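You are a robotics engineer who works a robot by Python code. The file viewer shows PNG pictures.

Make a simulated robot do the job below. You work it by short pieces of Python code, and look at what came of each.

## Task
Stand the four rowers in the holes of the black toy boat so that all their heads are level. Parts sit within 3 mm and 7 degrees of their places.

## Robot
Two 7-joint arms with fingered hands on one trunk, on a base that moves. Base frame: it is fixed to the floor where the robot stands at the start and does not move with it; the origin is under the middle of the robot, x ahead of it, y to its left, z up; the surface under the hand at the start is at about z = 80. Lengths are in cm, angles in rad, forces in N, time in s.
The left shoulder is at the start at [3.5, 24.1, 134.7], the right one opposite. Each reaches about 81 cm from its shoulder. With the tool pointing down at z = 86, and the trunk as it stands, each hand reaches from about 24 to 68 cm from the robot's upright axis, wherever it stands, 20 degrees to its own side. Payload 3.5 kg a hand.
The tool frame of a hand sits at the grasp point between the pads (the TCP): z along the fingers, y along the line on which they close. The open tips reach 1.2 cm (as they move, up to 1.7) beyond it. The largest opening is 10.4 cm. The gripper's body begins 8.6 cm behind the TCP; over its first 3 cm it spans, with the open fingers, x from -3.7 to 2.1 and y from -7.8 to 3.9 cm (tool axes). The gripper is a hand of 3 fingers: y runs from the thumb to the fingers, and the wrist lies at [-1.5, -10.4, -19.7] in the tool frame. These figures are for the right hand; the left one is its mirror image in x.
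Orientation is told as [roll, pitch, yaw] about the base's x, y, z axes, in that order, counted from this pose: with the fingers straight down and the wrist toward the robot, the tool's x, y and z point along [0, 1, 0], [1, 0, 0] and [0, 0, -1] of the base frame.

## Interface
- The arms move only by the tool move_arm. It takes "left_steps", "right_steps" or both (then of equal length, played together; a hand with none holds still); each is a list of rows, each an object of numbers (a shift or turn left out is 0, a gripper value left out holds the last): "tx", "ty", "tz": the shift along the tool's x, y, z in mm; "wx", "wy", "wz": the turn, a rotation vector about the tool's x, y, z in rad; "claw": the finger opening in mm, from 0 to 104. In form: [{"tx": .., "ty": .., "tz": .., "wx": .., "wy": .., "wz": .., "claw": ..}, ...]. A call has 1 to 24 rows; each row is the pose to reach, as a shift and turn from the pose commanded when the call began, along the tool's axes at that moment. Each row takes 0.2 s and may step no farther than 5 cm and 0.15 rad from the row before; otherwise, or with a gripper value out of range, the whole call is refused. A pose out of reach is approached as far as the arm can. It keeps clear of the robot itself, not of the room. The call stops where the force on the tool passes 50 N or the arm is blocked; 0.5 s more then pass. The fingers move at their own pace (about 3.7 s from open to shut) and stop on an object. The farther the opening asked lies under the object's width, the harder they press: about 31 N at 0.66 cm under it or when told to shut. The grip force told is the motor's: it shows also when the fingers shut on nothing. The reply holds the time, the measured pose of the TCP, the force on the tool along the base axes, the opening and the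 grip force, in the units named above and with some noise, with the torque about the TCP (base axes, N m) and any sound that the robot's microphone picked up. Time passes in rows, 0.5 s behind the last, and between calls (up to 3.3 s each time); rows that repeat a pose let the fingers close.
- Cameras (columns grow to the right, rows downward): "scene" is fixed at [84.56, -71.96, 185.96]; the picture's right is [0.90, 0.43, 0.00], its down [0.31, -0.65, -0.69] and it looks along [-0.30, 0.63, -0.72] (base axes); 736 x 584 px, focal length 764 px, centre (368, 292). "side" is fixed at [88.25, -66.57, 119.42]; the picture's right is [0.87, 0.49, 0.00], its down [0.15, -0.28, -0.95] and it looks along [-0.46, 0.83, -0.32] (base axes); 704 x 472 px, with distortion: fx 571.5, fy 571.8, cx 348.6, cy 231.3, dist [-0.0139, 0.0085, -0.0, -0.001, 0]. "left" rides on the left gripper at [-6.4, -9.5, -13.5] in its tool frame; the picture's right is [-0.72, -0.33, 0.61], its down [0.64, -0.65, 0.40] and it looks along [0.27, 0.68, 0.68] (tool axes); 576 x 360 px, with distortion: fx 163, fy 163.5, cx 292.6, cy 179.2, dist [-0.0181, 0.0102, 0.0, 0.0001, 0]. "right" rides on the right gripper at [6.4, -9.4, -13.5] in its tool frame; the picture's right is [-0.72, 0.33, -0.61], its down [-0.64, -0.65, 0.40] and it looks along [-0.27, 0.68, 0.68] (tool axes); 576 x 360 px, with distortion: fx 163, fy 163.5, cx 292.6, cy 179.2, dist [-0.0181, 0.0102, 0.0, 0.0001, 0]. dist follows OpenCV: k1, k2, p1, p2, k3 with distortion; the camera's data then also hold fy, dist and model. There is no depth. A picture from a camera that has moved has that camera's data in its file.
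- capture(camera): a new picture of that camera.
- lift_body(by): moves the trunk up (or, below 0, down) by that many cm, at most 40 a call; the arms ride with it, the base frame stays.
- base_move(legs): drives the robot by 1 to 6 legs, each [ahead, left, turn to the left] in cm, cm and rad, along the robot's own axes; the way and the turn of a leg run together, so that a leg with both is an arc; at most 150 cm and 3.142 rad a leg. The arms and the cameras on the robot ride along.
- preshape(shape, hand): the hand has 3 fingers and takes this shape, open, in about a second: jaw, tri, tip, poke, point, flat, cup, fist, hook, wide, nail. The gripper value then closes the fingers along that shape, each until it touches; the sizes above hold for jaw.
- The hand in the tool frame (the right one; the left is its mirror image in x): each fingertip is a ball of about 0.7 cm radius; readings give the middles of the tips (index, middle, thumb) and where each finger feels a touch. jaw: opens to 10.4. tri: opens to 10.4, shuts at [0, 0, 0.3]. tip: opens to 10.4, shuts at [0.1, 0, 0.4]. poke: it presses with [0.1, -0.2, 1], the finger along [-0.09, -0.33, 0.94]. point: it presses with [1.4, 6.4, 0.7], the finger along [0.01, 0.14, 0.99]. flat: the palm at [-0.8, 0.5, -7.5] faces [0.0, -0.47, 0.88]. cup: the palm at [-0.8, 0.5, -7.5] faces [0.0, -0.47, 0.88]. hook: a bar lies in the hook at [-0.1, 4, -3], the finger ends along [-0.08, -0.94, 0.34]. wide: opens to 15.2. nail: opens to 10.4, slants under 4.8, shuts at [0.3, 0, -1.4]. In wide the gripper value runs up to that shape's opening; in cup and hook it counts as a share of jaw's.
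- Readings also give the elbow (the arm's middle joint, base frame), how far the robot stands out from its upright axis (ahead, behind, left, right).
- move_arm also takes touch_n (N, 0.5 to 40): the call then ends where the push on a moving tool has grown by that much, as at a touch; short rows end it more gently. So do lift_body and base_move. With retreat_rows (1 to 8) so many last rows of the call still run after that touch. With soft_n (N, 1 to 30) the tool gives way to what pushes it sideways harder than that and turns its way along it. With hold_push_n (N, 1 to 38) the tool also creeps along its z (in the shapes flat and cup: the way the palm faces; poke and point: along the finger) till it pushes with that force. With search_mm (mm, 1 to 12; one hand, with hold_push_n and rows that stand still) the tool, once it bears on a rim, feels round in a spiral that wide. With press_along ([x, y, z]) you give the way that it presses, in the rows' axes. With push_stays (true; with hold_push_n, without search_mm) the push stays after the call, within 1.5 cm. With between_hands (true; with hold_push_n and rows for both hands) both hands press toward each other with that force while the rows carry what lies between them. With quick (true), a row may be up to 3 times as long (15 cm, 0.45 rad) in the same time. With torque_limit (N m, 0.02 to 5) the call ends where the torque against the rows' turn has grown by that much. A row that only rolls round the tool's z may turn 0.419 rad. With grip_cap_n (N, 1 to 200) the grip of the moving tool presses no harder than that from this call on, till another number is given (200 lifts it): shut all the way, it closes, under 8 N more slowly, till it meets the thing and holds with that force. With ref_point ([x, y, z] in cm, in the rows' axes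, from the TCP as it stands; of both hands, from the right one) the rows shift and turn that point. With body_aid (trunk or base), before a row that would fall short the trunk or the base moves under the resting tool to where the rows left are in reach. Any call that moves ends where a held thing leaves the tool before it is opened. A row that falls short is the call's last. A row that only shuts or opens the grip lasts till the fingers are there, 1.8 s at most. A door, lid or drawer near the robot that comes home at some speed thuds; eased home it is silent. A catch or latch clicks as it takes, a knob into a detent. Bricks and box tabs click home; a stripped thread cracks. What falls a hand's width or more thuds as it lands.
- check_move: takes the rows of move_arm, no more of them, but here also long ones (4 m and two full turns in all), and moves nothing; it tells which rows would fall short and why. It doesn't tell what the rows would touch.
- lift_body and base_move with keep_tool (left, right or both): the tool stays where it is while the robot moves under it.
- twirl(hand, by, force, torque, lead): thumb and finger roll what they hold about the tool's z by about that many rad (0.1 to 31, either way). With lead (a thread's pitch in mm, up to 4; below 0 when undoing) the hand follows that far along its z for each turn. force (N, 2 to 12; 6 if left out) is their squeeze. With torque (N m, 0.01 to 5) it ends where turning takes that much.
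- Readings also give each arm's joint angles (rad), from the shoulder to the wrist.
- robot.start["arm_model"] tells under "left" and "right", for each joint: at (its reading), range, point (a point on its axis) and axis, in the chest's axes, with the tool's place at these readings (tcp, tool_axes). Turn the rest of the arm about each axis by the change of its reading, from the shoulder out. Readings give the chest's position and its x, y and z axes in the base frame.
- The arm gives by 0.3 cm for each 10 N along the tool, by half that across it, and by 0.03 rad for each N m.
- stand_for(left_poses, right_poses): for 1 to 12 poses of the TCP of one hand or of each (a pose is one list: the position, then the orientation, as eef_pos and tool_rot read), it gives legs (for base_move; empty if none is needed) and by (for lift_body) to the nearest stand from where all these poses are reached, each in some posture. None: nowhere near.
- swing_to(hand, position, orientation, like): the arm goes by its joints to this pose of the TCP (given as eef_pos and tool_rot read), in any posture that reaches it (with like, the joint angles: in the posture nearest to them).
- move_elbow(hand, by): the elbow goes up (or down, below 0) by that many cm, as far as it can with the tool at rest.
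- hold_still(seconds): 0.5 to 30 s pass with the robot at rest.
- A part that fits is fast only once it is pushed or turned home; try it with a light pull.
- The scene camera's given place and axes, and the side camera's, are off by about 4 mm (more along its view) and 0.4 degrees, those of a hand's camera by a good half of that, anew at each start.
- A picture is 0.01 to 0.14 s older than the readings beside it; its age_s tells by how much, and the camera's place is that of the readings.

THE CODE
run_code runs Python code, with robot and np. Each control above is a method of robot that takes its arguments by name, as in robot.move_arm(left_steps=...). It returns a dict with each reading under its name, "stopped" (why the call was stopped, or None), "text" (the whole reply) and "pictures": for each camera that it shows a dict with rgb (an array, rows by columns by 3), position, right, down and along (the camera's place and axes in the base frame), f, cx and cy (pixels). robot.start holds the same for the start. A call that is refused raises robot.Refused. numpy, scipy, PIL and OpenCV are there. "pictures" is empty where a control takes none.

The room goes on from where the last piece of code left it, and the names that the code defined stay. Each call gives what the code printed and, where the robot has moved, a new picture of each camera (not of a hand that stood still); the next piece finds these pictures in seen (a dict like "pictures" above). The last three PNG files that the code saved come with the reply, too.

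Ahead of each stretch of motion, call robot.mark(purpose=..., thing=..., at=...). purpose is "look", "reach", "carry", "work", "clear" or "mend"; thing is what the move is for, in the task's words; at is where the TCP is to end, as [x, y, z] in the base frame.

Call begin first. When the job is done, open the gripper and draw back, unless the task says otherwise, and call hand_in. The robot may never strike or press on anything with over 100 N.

Request:
begin()

```text
The code runs in /workdir/runs/start0.
time_s: 0.0
left_eef_pos: [36.68, 26.51, 109.97]
left_tool_rot: [-0.001, 0.0, 0.001]
left_wrist_force: [0.4, 0.7, -0.1]
left_torque: [-0.02, 0.0, 0.02]
left_finger_gap: 10.35
left_finger_force: 0.2
left_shape: jaw
left_fingertips: [[-0.64, 5.79, 0.32], [1.1, 5.88, 0.46], [-0.03, -5.9, 0.28]]
left_joint angles: [0.201, 0.504, -0.035, 2.506, 0.45, -1.913, 0.447]
left_elbow: [10.85, 38.53, 109.01]
right_eef_pos: [45.49, -12.73, 111.91]
right_tool_rot: [-0.001, 0.0, 0.001]
right_wrist_force: [0.3, 0.2, -0.2]
right_torque: [0.01, 0.01, 0.01]
right_finger_gap: 10.36
right_finger_force: 0.0
right_shape: jaw
right_fingertips: [[0.57, 5.77, 0.36], [-1.01, 5.93, 0.41], [0.04, -5.92, 0.2]]
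right_joint angles: [0.663, 0.257, -0.553, 2.133, 0.222, -1.965, 0.66]
right_elbow: [22.73, -30.0, 112.02]
trunk travel left (down, up): [-44.2, 31.2]
robot x, y, heading: [-0.3, 0.11, -0.0]
stands out: [53.1, 24.0, 45.4, 36.9]
chest position: [1.42, 0.04, 134.9]
chest axes: [[0.9991, 0.0, -0.042], [0.0, 1.0, 0.0], [0.042, 0.0, 0.9991]]
at 0 s; pictures: scene, right, left, side
```

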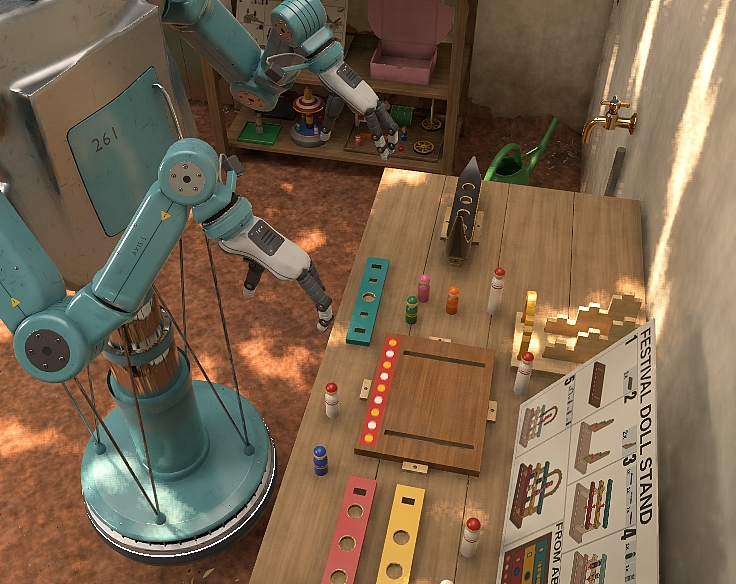

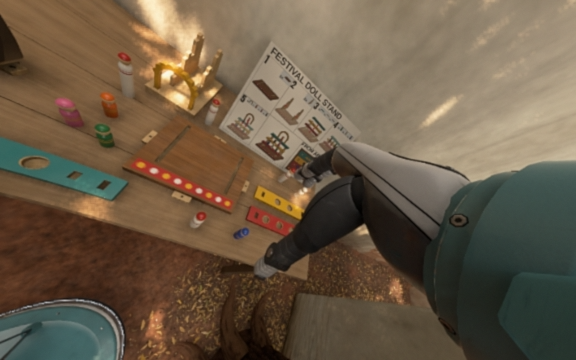

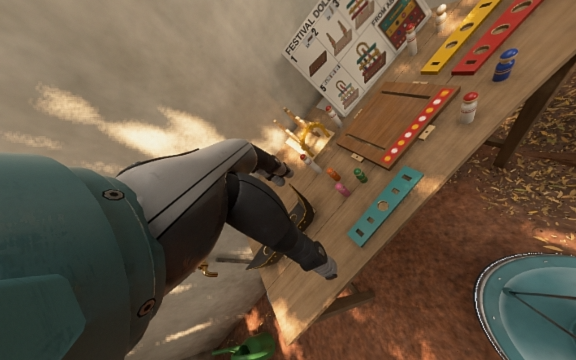

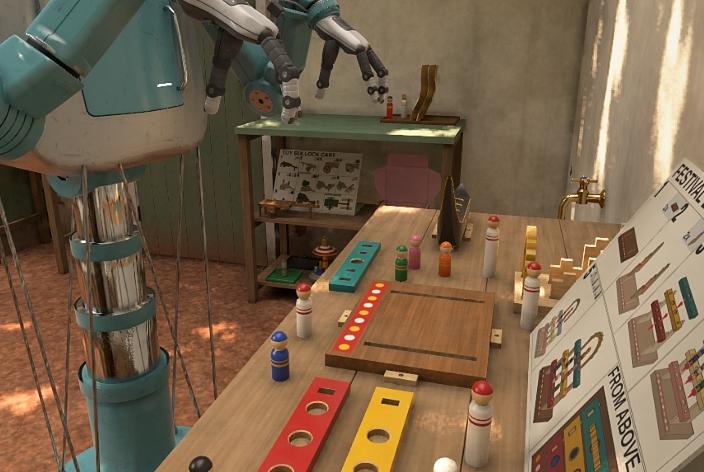

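```python
from PIL import Image
import cv2, os, json
print(os.getcwd())
P=robot.start['pictures']
for k,v in P.items():
    print(k,{a:(b if a!='rgb' else b.shape) for a,b in v.items()})
print([k for k in robot.start.keys()])
def crop(pic,box,s,name):
    im=Image.fromarray(pic['rgb'] if isinstance(pic,dict) else pic).crop(box)
    im=im.resize((int(im.width*s),int(im.height*s)),Image.BICUBIC); im.save(name)
crop(P['scene'],(400,140,540,330),6,'a.png')
crop(P['side'],(380,160,560,340),6,'b.png')
crop(P['scene'],(250,140,736,584),2.4,'c.png')
print(robot.start['arm_model'])
```

```text
/workdir/runs/start0
scene {'position': array([ 84.56, -71.96, 185.96]), 'right': array([0.9035, 0.4286, 0.    ]), 'down': array([ 0.3094, -0.6523, -0.692 ]), 'along': array([-0.2966,  0.6252, -0.7219]), 'f': 764.5, 'cx': 368.0, 'cy': 292.0, 'age_s': 0.1, 'rgb': (584, 736, 3)}
right {'position': array([ 35.9 ,  -6.48, 125.36]), 'right': array([ 0.3277, -0.7196,  0.6121]), 'down': array([-0.653 , -0.6408, -0.4038]), 'along': array([ 0.6829, -0.2674, -0.6798]), 'f': 163.0, 'cx': 292.6, 'cy': 179.2, 'fy': 163.5, 'dist': array([-0.0181,  0.0102,  0.    ,  0.0001,  0.    ]), 'model': 'radial', 'age_s': 0.095, 'rgb': (360, 576, 3)}
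left {'position': array([ 27.28,  20.03, 123.33]), 'right': array([-0.3258, -0.7192, -0.6137]), 'down': array([-0.6527,  0.6407, -0.4043]), 'along': array([ 0.684 ,  0.2689, -0.6781]), 'f': 163.0, 'cx': 292.6, 'cy': 179.2, 'fy': 163.5, 'dist': array([-0.0181,  0.0102,  0.    ,  0.0001,  0.    ]), 'model': 'radial', 'age_s': 0.083, 'rgb': (360, 576, 3)}
side {'position': array([ 88.25, -66.57, 119.42]), 'right': array([0.8743, 0.4853, 0.    ]), 'down': array([ 0.1543, -0.278 , -0.9481]), 'along': array([-0.4601,  0.829 , -0.3179]), 'f': 571.5, 'cx': 348.6, 'cy': 231.3, 'fy': 571.8, 'dist': array([-0.0139,  0.0085, -0.    , -0.001 ,  0.    ]), 'model': 'radial', 'age_s': 0.084, 'rgb': (472, 704, 3)}
['stopped', 'text', 'time_s', 'left_eef_pos', 'left_tool_rot', 'left_wrist_force', 'left_torque', 'left_finger_gap', 'left_finger_force', 'left_shape', 'left_fingertips', 'left_joint angles', 'left_elbow', 'right_eef_pos', 'right_tool_rot', 'right_wrist_force', 'right_torque', 'right_finger_gap', 'right_finger_force', 'right_shape', 'right_fingertips', 'right_joint angles', 'right_elbow', 'trunk travel left (down, up)', 'robot x, y, heading', 'stands out', 'chest position', 'chest axes', 'pictures', 'arm_model']
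{'left': {'at': [0.20054, 0.50423, -0.03526, 2.50612, 0.45047, -1.9134, 0.44698], 'range': [[-1.15192, 2.96706], [-0.40143, 2.56563], [-2.56563, 2.56563], [0.03491, 2.51327], [-2.86234, 2.86234], [-2.00713, 2.00713], [-3.00197, 3.00197]], 'point': [[2.0, 17.35, 0.0], [2.0, 24.05, 0.0], [3.58, 28.42, -7.76], [10.08, 38.53, -25.35], [16.6, 35.66, -19.28], [24.98, 27.95, -4.16], [28.48, 27.95, -8.4]], 'axis': [[0.0, -1.0, 0.0], [0.98, 0.0, 0.1992], [-0.1744, -0.4831, 0.858], [0.0617, -0.875, -0.4802], [-0.4429, 0.4071, -0.7988], [-0.3339, -0.9018, -0.2744], [-0.6349, 0.0, 0.7726]], 'slides': [False, False, False, False, False, False, False], 'tcp': [36.25, 26.44, -23.42], 'tool_axes': [[0.0, 1.0, 0.0], [0.9991, 0.0, 0.0421], [0.0421, 0.0, -0.9991]]}, 'right': {'at': [0.6627, 0.25726, -0.55362, 2.13262, 0.22218, -1.96472, 0.65904], 'range': [[-1.15192, 2.96706], [-0.40143, 2.56563], [-2.56563, 2.56563], [0.03491, 2.51327], [-2.86234, 2.86234], [-2.00713, 2.00713], [-3.00197, 3.00197]], 'point': [[2.0, -17.35, 0.0], [2.0, -24.05, 0.0], [7.38, -26.35, -6.9], [22.11, -30.27, -21.79], [27.56, -25.07, -16.24], [33.62, -14.35, -1.86], [37.11, -14.35, -6.11]], 'axis': [[0.0, -1.0, 0.0], [-0.7884, 0.0, -0.6152], [0.5949, -0.2545, -0.7624], [0.2813, -0.8226, 0.4941], [0.3203, 0.5659, 0.7597], [0.4737, -0.7902, 0.3889], [0.6346, 0.0001, -0.7729]], 'slides': [False, False, False, False, False, False, False], 'tcp': [44.88, -12.84, -21.13], 'tool_axes': [[-0.0005, 1.0, -0.0003], [0.9991, 0.0005, 0.0417], [0.0417, -0.0003, -0.9991]]}}
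at 0 s; pictures: a.png, b.png, c.png
```

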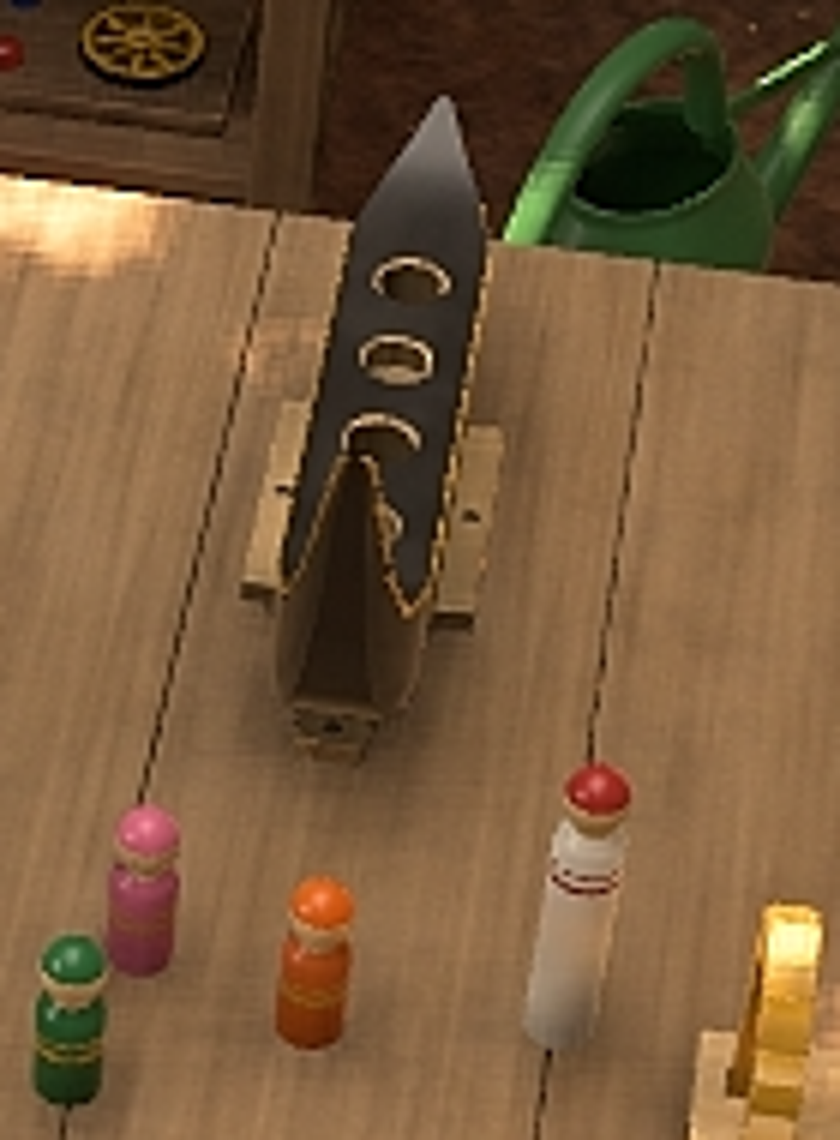

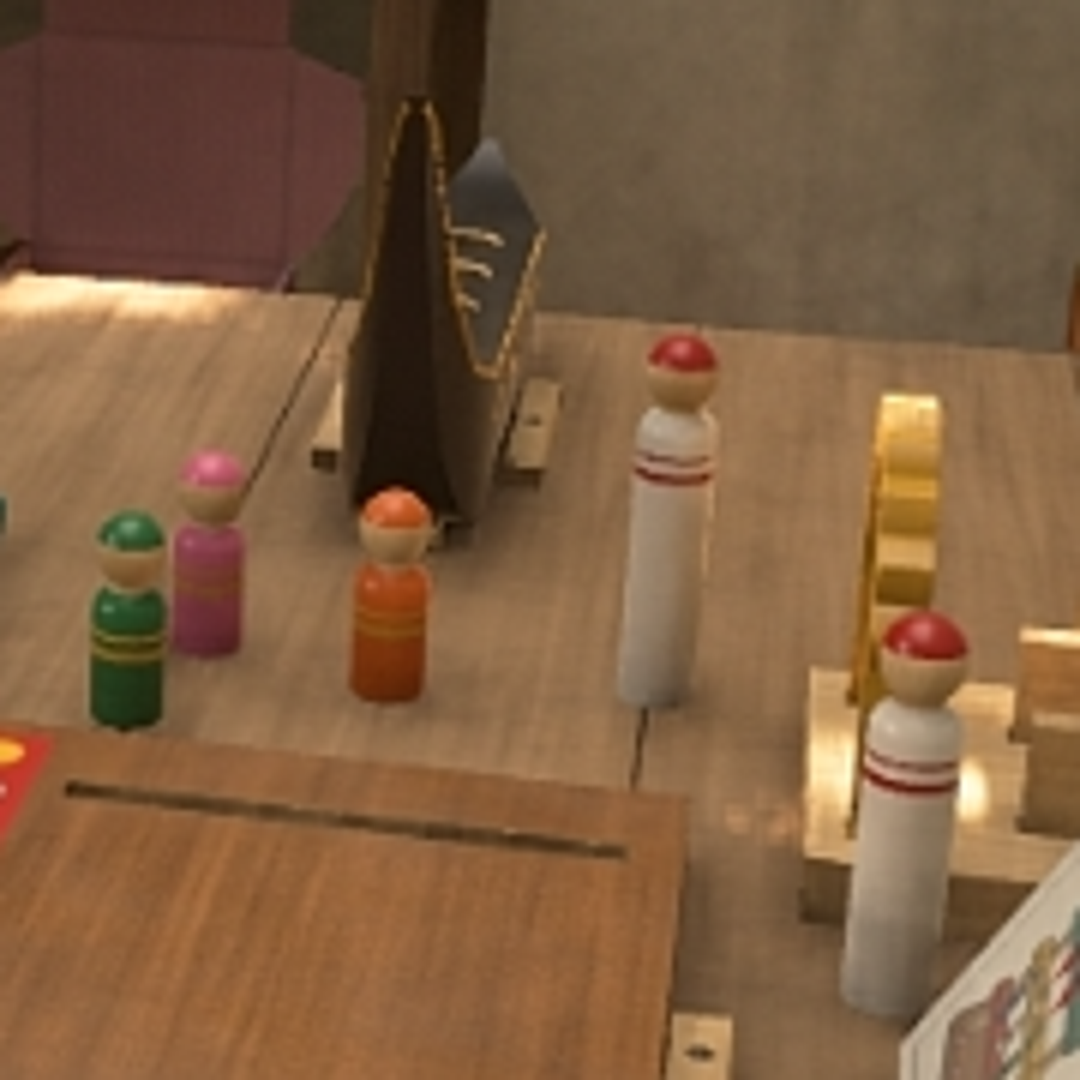

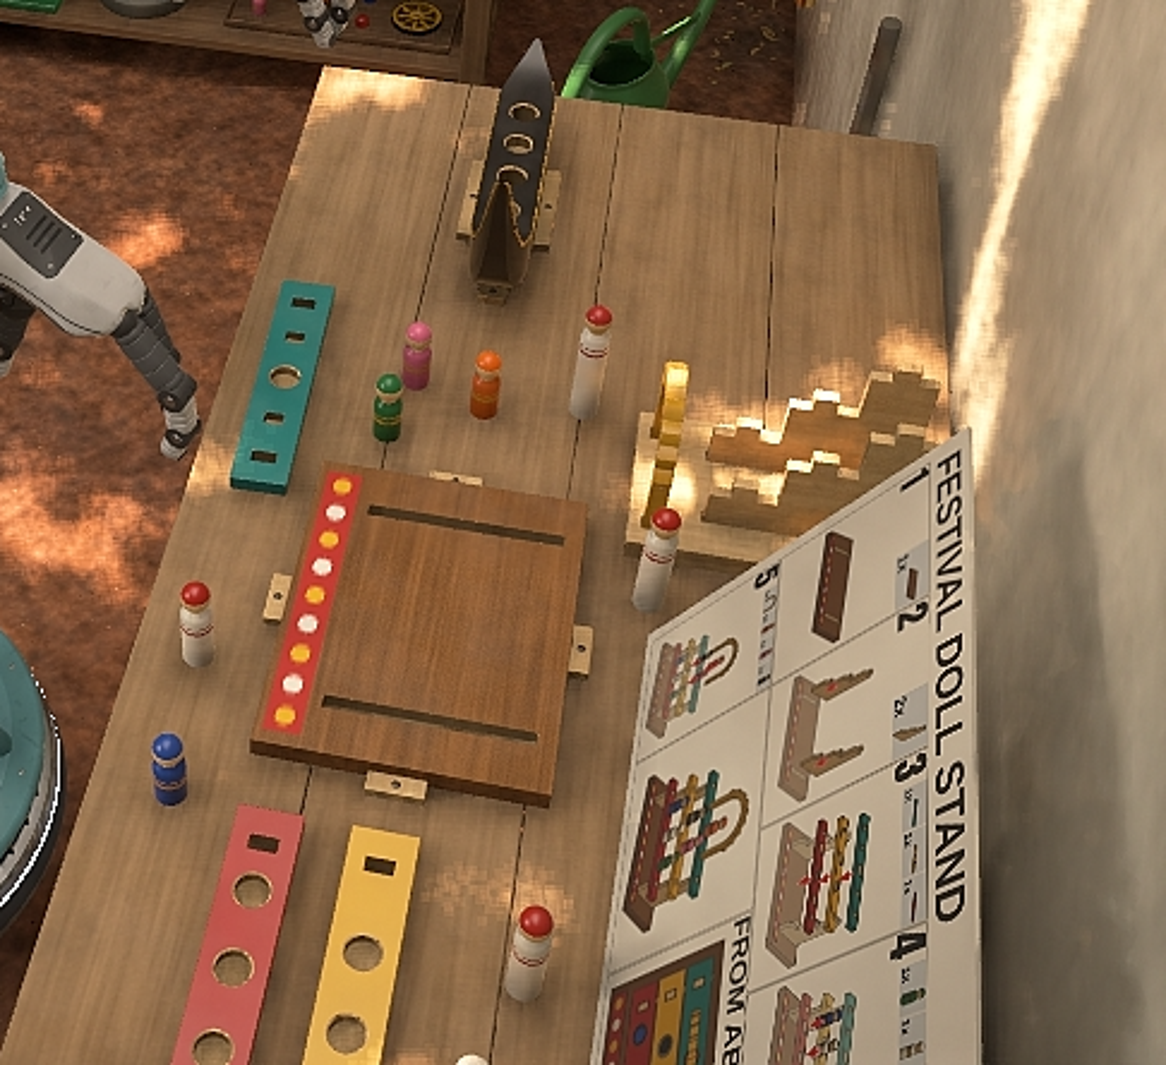

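```python
def avg(cam,n=8):
    ps=[robot.capture(camera=cam)['pictures'][cam] for _ in range(n)]
    p=dict(ps[0]); a=np.mean([q['rgb'].astype(float) for q in ps],0)
    p['f32']=a; p['rgb']=np.clip(a+.5,0,255).astype(np.uint8)
    for k in ['position','right','down','along']: p[k]=np.mean([q[k] for q in ps],0)
    return p
def ray(p,u,v):
    fx=p['f'];fy=p.get('fy',fx)
    if 'dist' in p:
        K=np.array([[fx,0,p['cx']],[0,fy,p['cy']],[0,0,1.]])
        x,y=cv2.undistortPointsIter(np.array([[[u,v]]],float),K,np.array(p['dist'],float),None,None,(3,50,1e-9))[0,0]
    else: x,y=(u-p['cx'])/fx,(v-p['cy'])/fy
    d=p['right']*x+p['down']*y+p['along']; return np.array(p['position'],float),d/np.linalg.norm(d)
def proj(p,X):
    X=np.atleast_2d(X)-p['position']
    z=X@p['along'];x=X@p['right']/z;y=X@p['down']/z
    if 'dist' in p:
        k1,k2,p1,p2,k3=p['dist'];r2=x*x+y*y;g=1+k1*r2+k2*r2**2+k3*r2**3
        x,y=x*g+2*p1*x*y+p2*(r2+2*x*x),y*g+p1*(r2+2*y*y)+2*p2*x*y
    return np.stack([p['f']*x+p['cx'],p.get('fy',p['f'])*y+p['cy']],1)
def onz(p,u,v,z):
    o,d=ray(p,u,v);return o+d*(z-o[2])/d[2]
def tri(*obs):
    A=np.zeros((3,3));b=np.zeros(3);rs=[ray(*o) for o in obs]
    for o,d in rs:
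        M=np.eye(3)-np.outer(d,d);A+=M;b+=M@o
    X=np.linalg.solve(A,b);return X,[np.linalg.norm(np.cross(X-o,d)) for o,d in rs]
np.set_printoptions(precision=2,suppress=True)
t0=robot.capture(camera='scene'); print(t0['text'])
S0=avg('scene');D0=avg('side');L0=avg('left');R0=avg('right')
print(robot.capture(camera='scene')['text'])
def crop(pic,box,s,name=None,gam=1):
    a=pic['rgb'] if isinstance(pic,dict) else pic
    if gam!=1: a=(255*((pic.get('f32',a) if isinstance(pic,dict) else a)/255.)**gam).astype(np.uint8)
    im=Image.fromarray(a).crop(box)
    im=im.resize((int(im.width*s),int(im.height*s)),Image.BICUBIC)
    if name: im.save(name)
    return im
crop(S0,(436,150,496,270),11,'a.png',0.7)
crop(L0,(230,140,380,290),7,'b.png',0.7)
crop(R0,(0,0,150,160),7,'c.png',0.7)
```

```text
taken
taken
at 0 s; pictures: a.png, b.png, c.png
```

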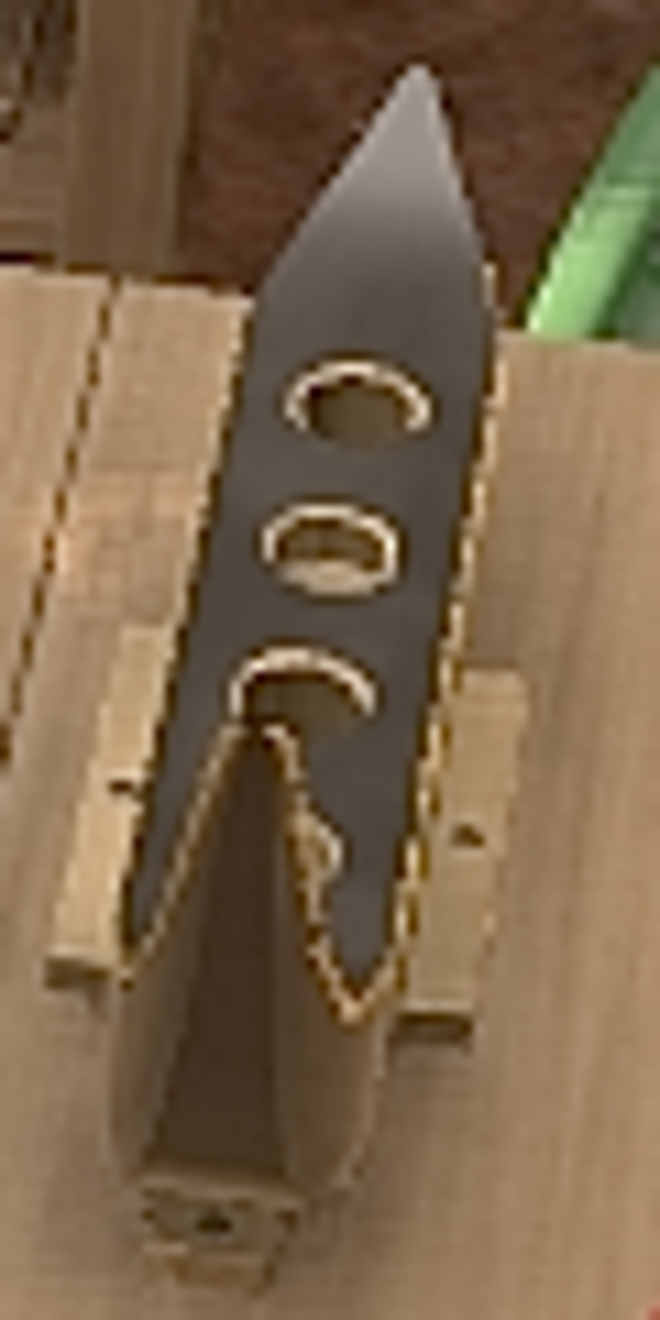

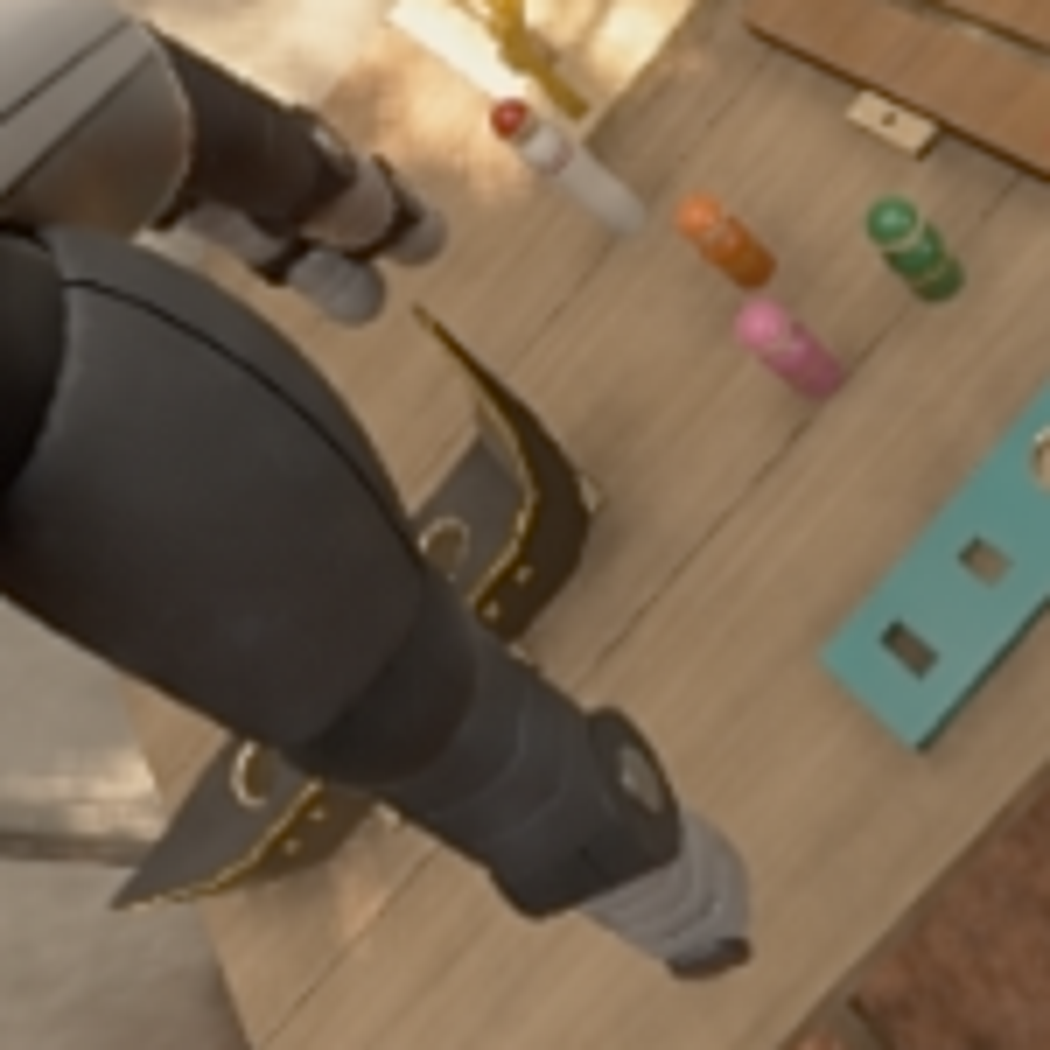

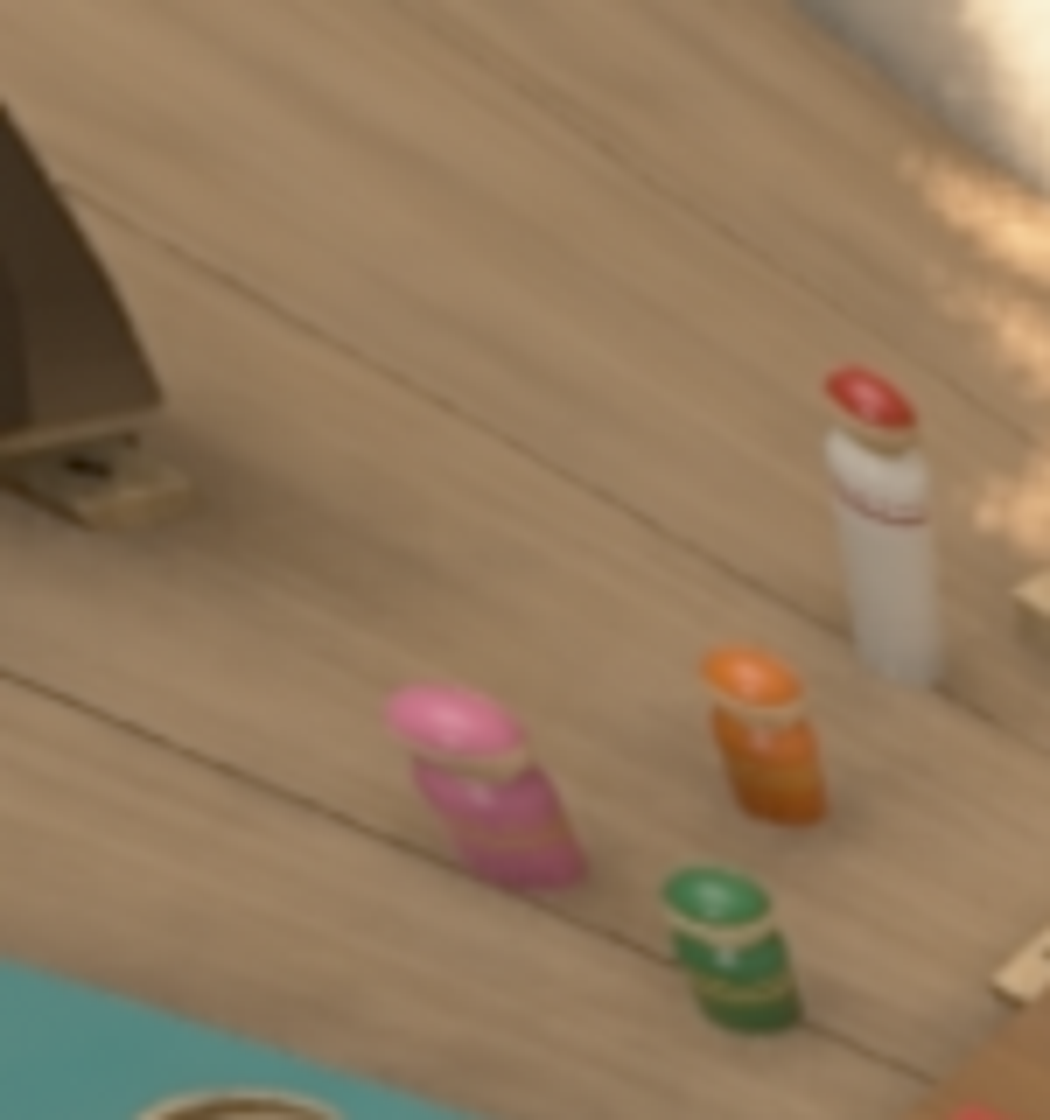

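```python
from PIL import ImageDraw
def gcrop(pic,box,s,gam=1,step=10,pts=None):
    im=crop(pic,box,s,None,gam); d=ImageDraw.Draw(im)
    for u in range((box[0]//step+1)*step,box[2],step):
        x=(u-box[0])*s; d.line([(x,0),(x,8)],fill=(255,255,0)); d.text((x+2,8),str(u),fill=(255,255,0))
    for v in range((box[1]//step+1)*step,box[3],step):
        y=(v-box[1])*s; d.line([(0,y),(8,y)],fill=(255,255,0)); d.text((9,y-5),str(v),fill=(255,255,0))
    if pts is not None:
        for u,v in pts:
            x=(u-box[0])*s;y=(v-box[1])*s; d.ellipse([x-1,y-1,x+1,y+1],fill=(0,255,255))
    return im
def row(ims,name):
    W=sum(i.width for i in ims);H=max(i.height for i in ims);o=Image.new('RGB',(W,H));x=0
    for i in ims:o.paste(i,(x,0));x+=i.width
    o.save(name)
row([gcrop(S0,b,10) for b in [(480,260,510,320),(510,345,540,405),(315,370,345,430),(455,505,485,565)]],'a.png')
row([gcrop(D0,b,8) for b in [(470,205,510,305),(510,250,550,350),(285,270,325,370),(460,372,500,472)]],'b.png')
crop(L0,(280,0,576,200),4.5,'c.png')
```

```text
at 0 s; pictures: a.png, b.png, c.png
```

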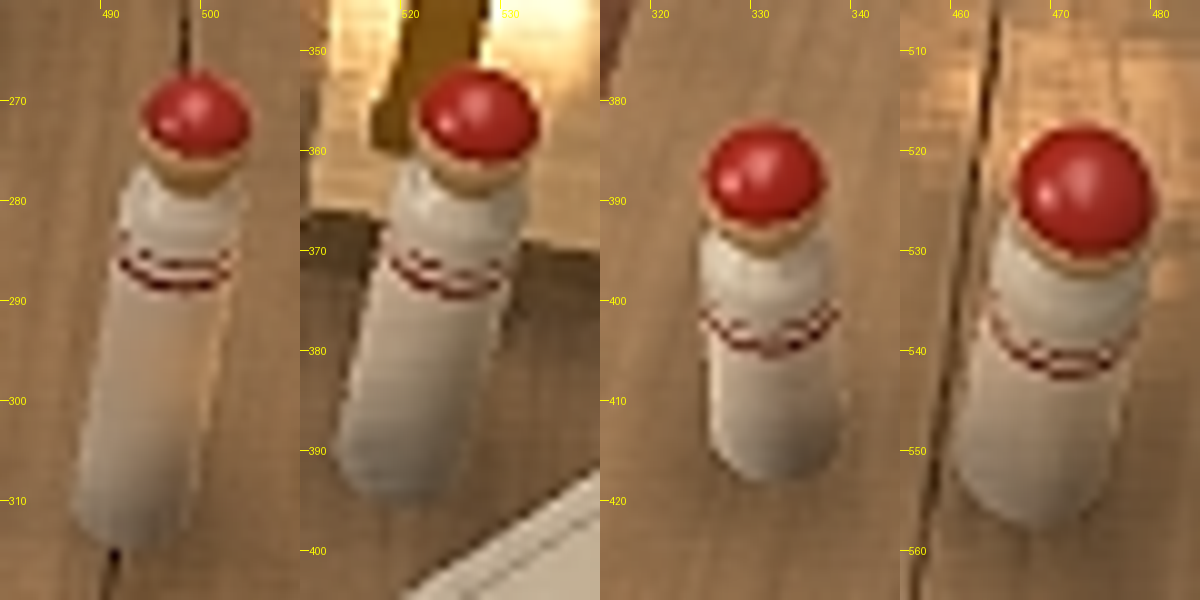

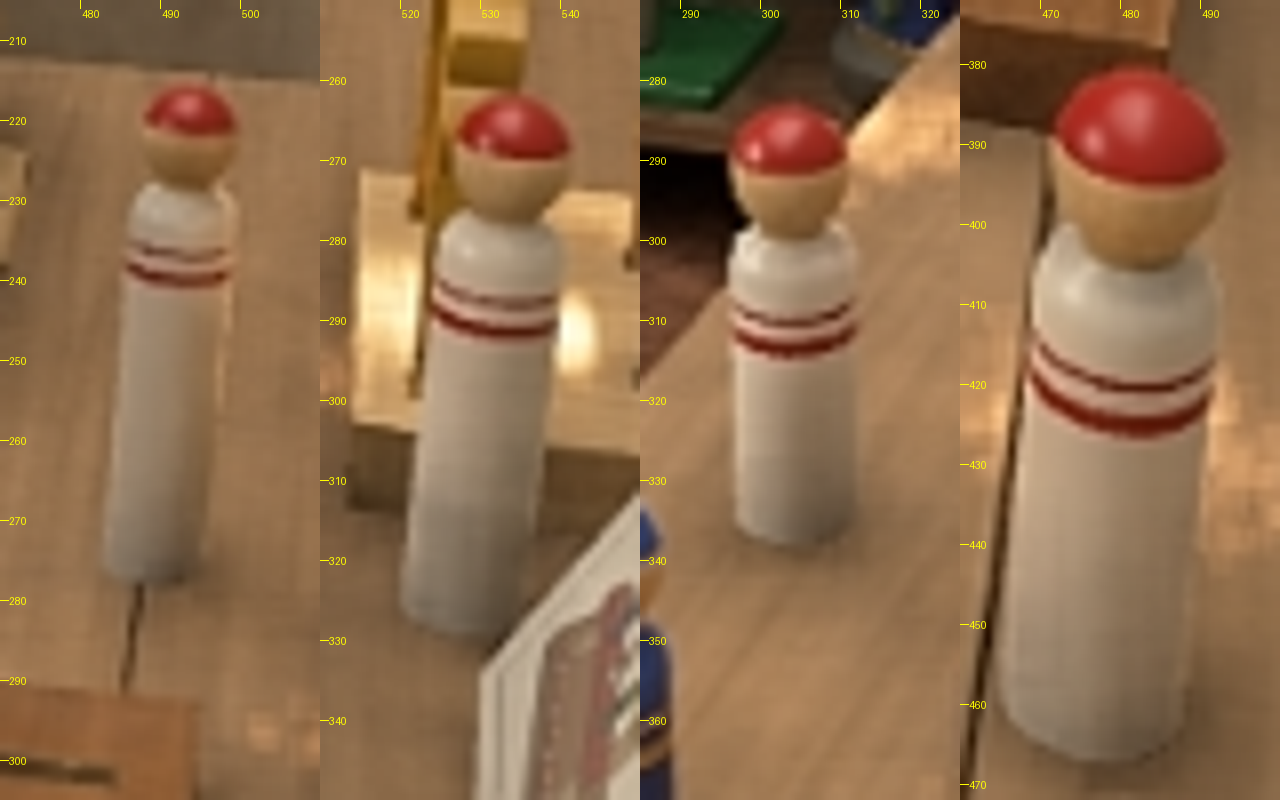

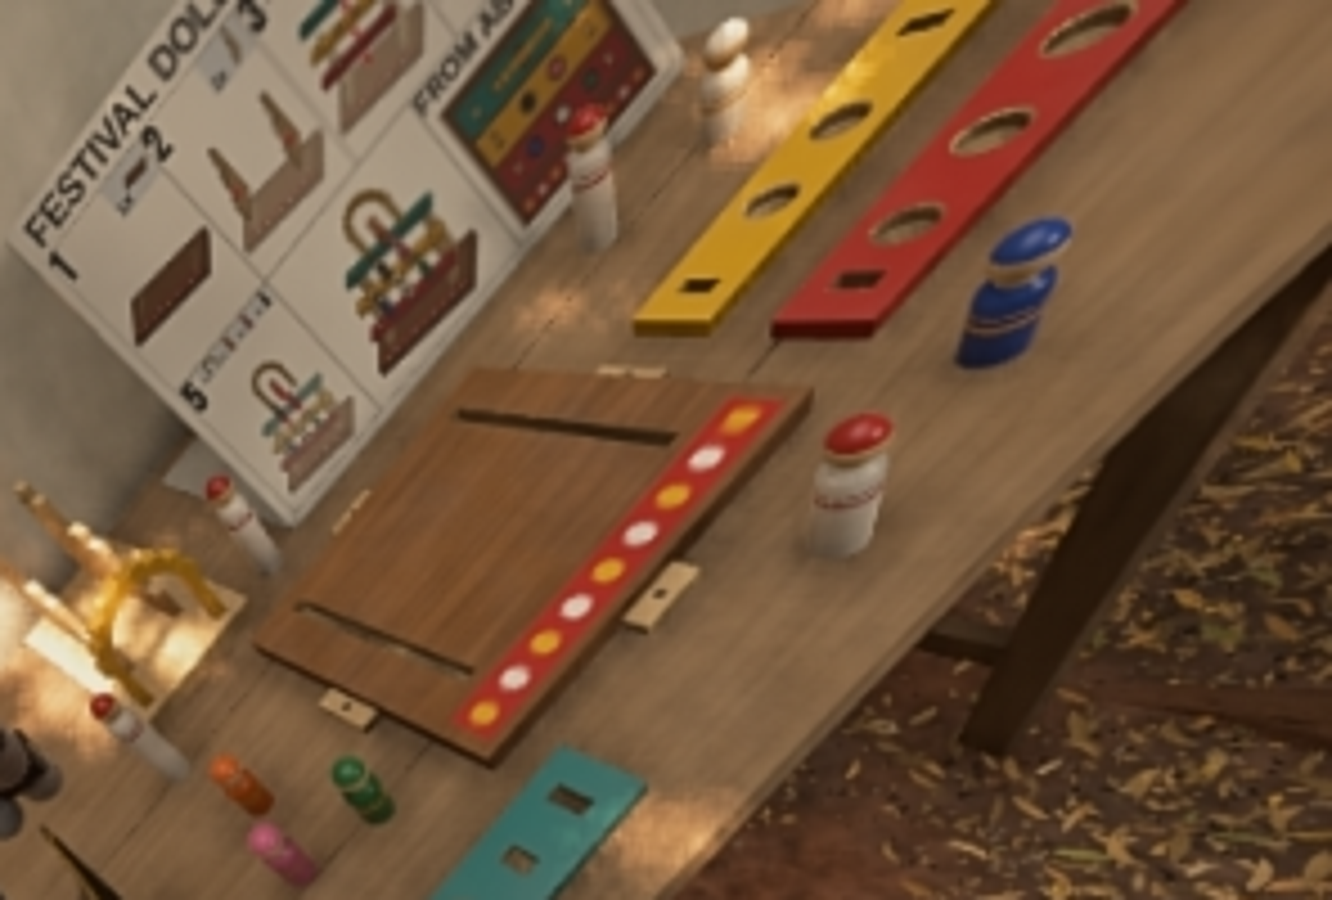

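```python
hs={'A':((499.6,273.3),(493.8,222.0)),'B':((527.9,358.2),(534.0,269.5)),'C':((331.5,388.8),(303.7,291.0)),'D':((473.4,524.9),(482.3,392.5))}
for k,(a,b) in hs.items():
    X,e=tri((S0,*a),(D0,*b));print(k,X,np.array(e),proj(L0,X),proj(R0,X))
bs={'A':((493.0,310.8),(489.0,275.5)),'B':((520.6,390.3),(528.0,325.8)),'C':((332.6,413.0),(304.3,334.8)),'D':((468.2,551.3),(476.3,459.8))}
for k,(a,b) in bs.items():
    X,e=tri((S0,*a),(D0,*b));print(k,X,np.array(e))
gcrop(R0,(40,40,330,270),4.5,step=20).save('a.png')
gcrop(S0,(340,320,510,490),7).save('b.png')
gcrop(D0,(320,270,510,400),7).save('c.png')
```

```text
A [64.81 25.1  90.39] [0.42 0.42] [[306.93 152.96]] [[132.3   63.22]]
B [74.92  9.39 89.45] [0.35 0.35] [[332.41 104.38]] [[221.24 105.75]]
C [48.23 -7.93 87.15] [0.46 0.46] [[476.59  91.01]] [[207.26 218.04]]
D [ 76.77 -21.13  88.53] [0.35 0.35] [[414.52  22.62]] [[296.59 172.21]]
A [64.83 24.9  80.73] [0.41 0.41]
B [74.97  9.43 80.79] [0.34 0.34]
C [48.19 -7.99 80.51] [0.45 0.45]
D [ 76.87 -21.47  81.23] [0.34 0.34]
at 0 s; pictures: a.png, b.png, c.png
```

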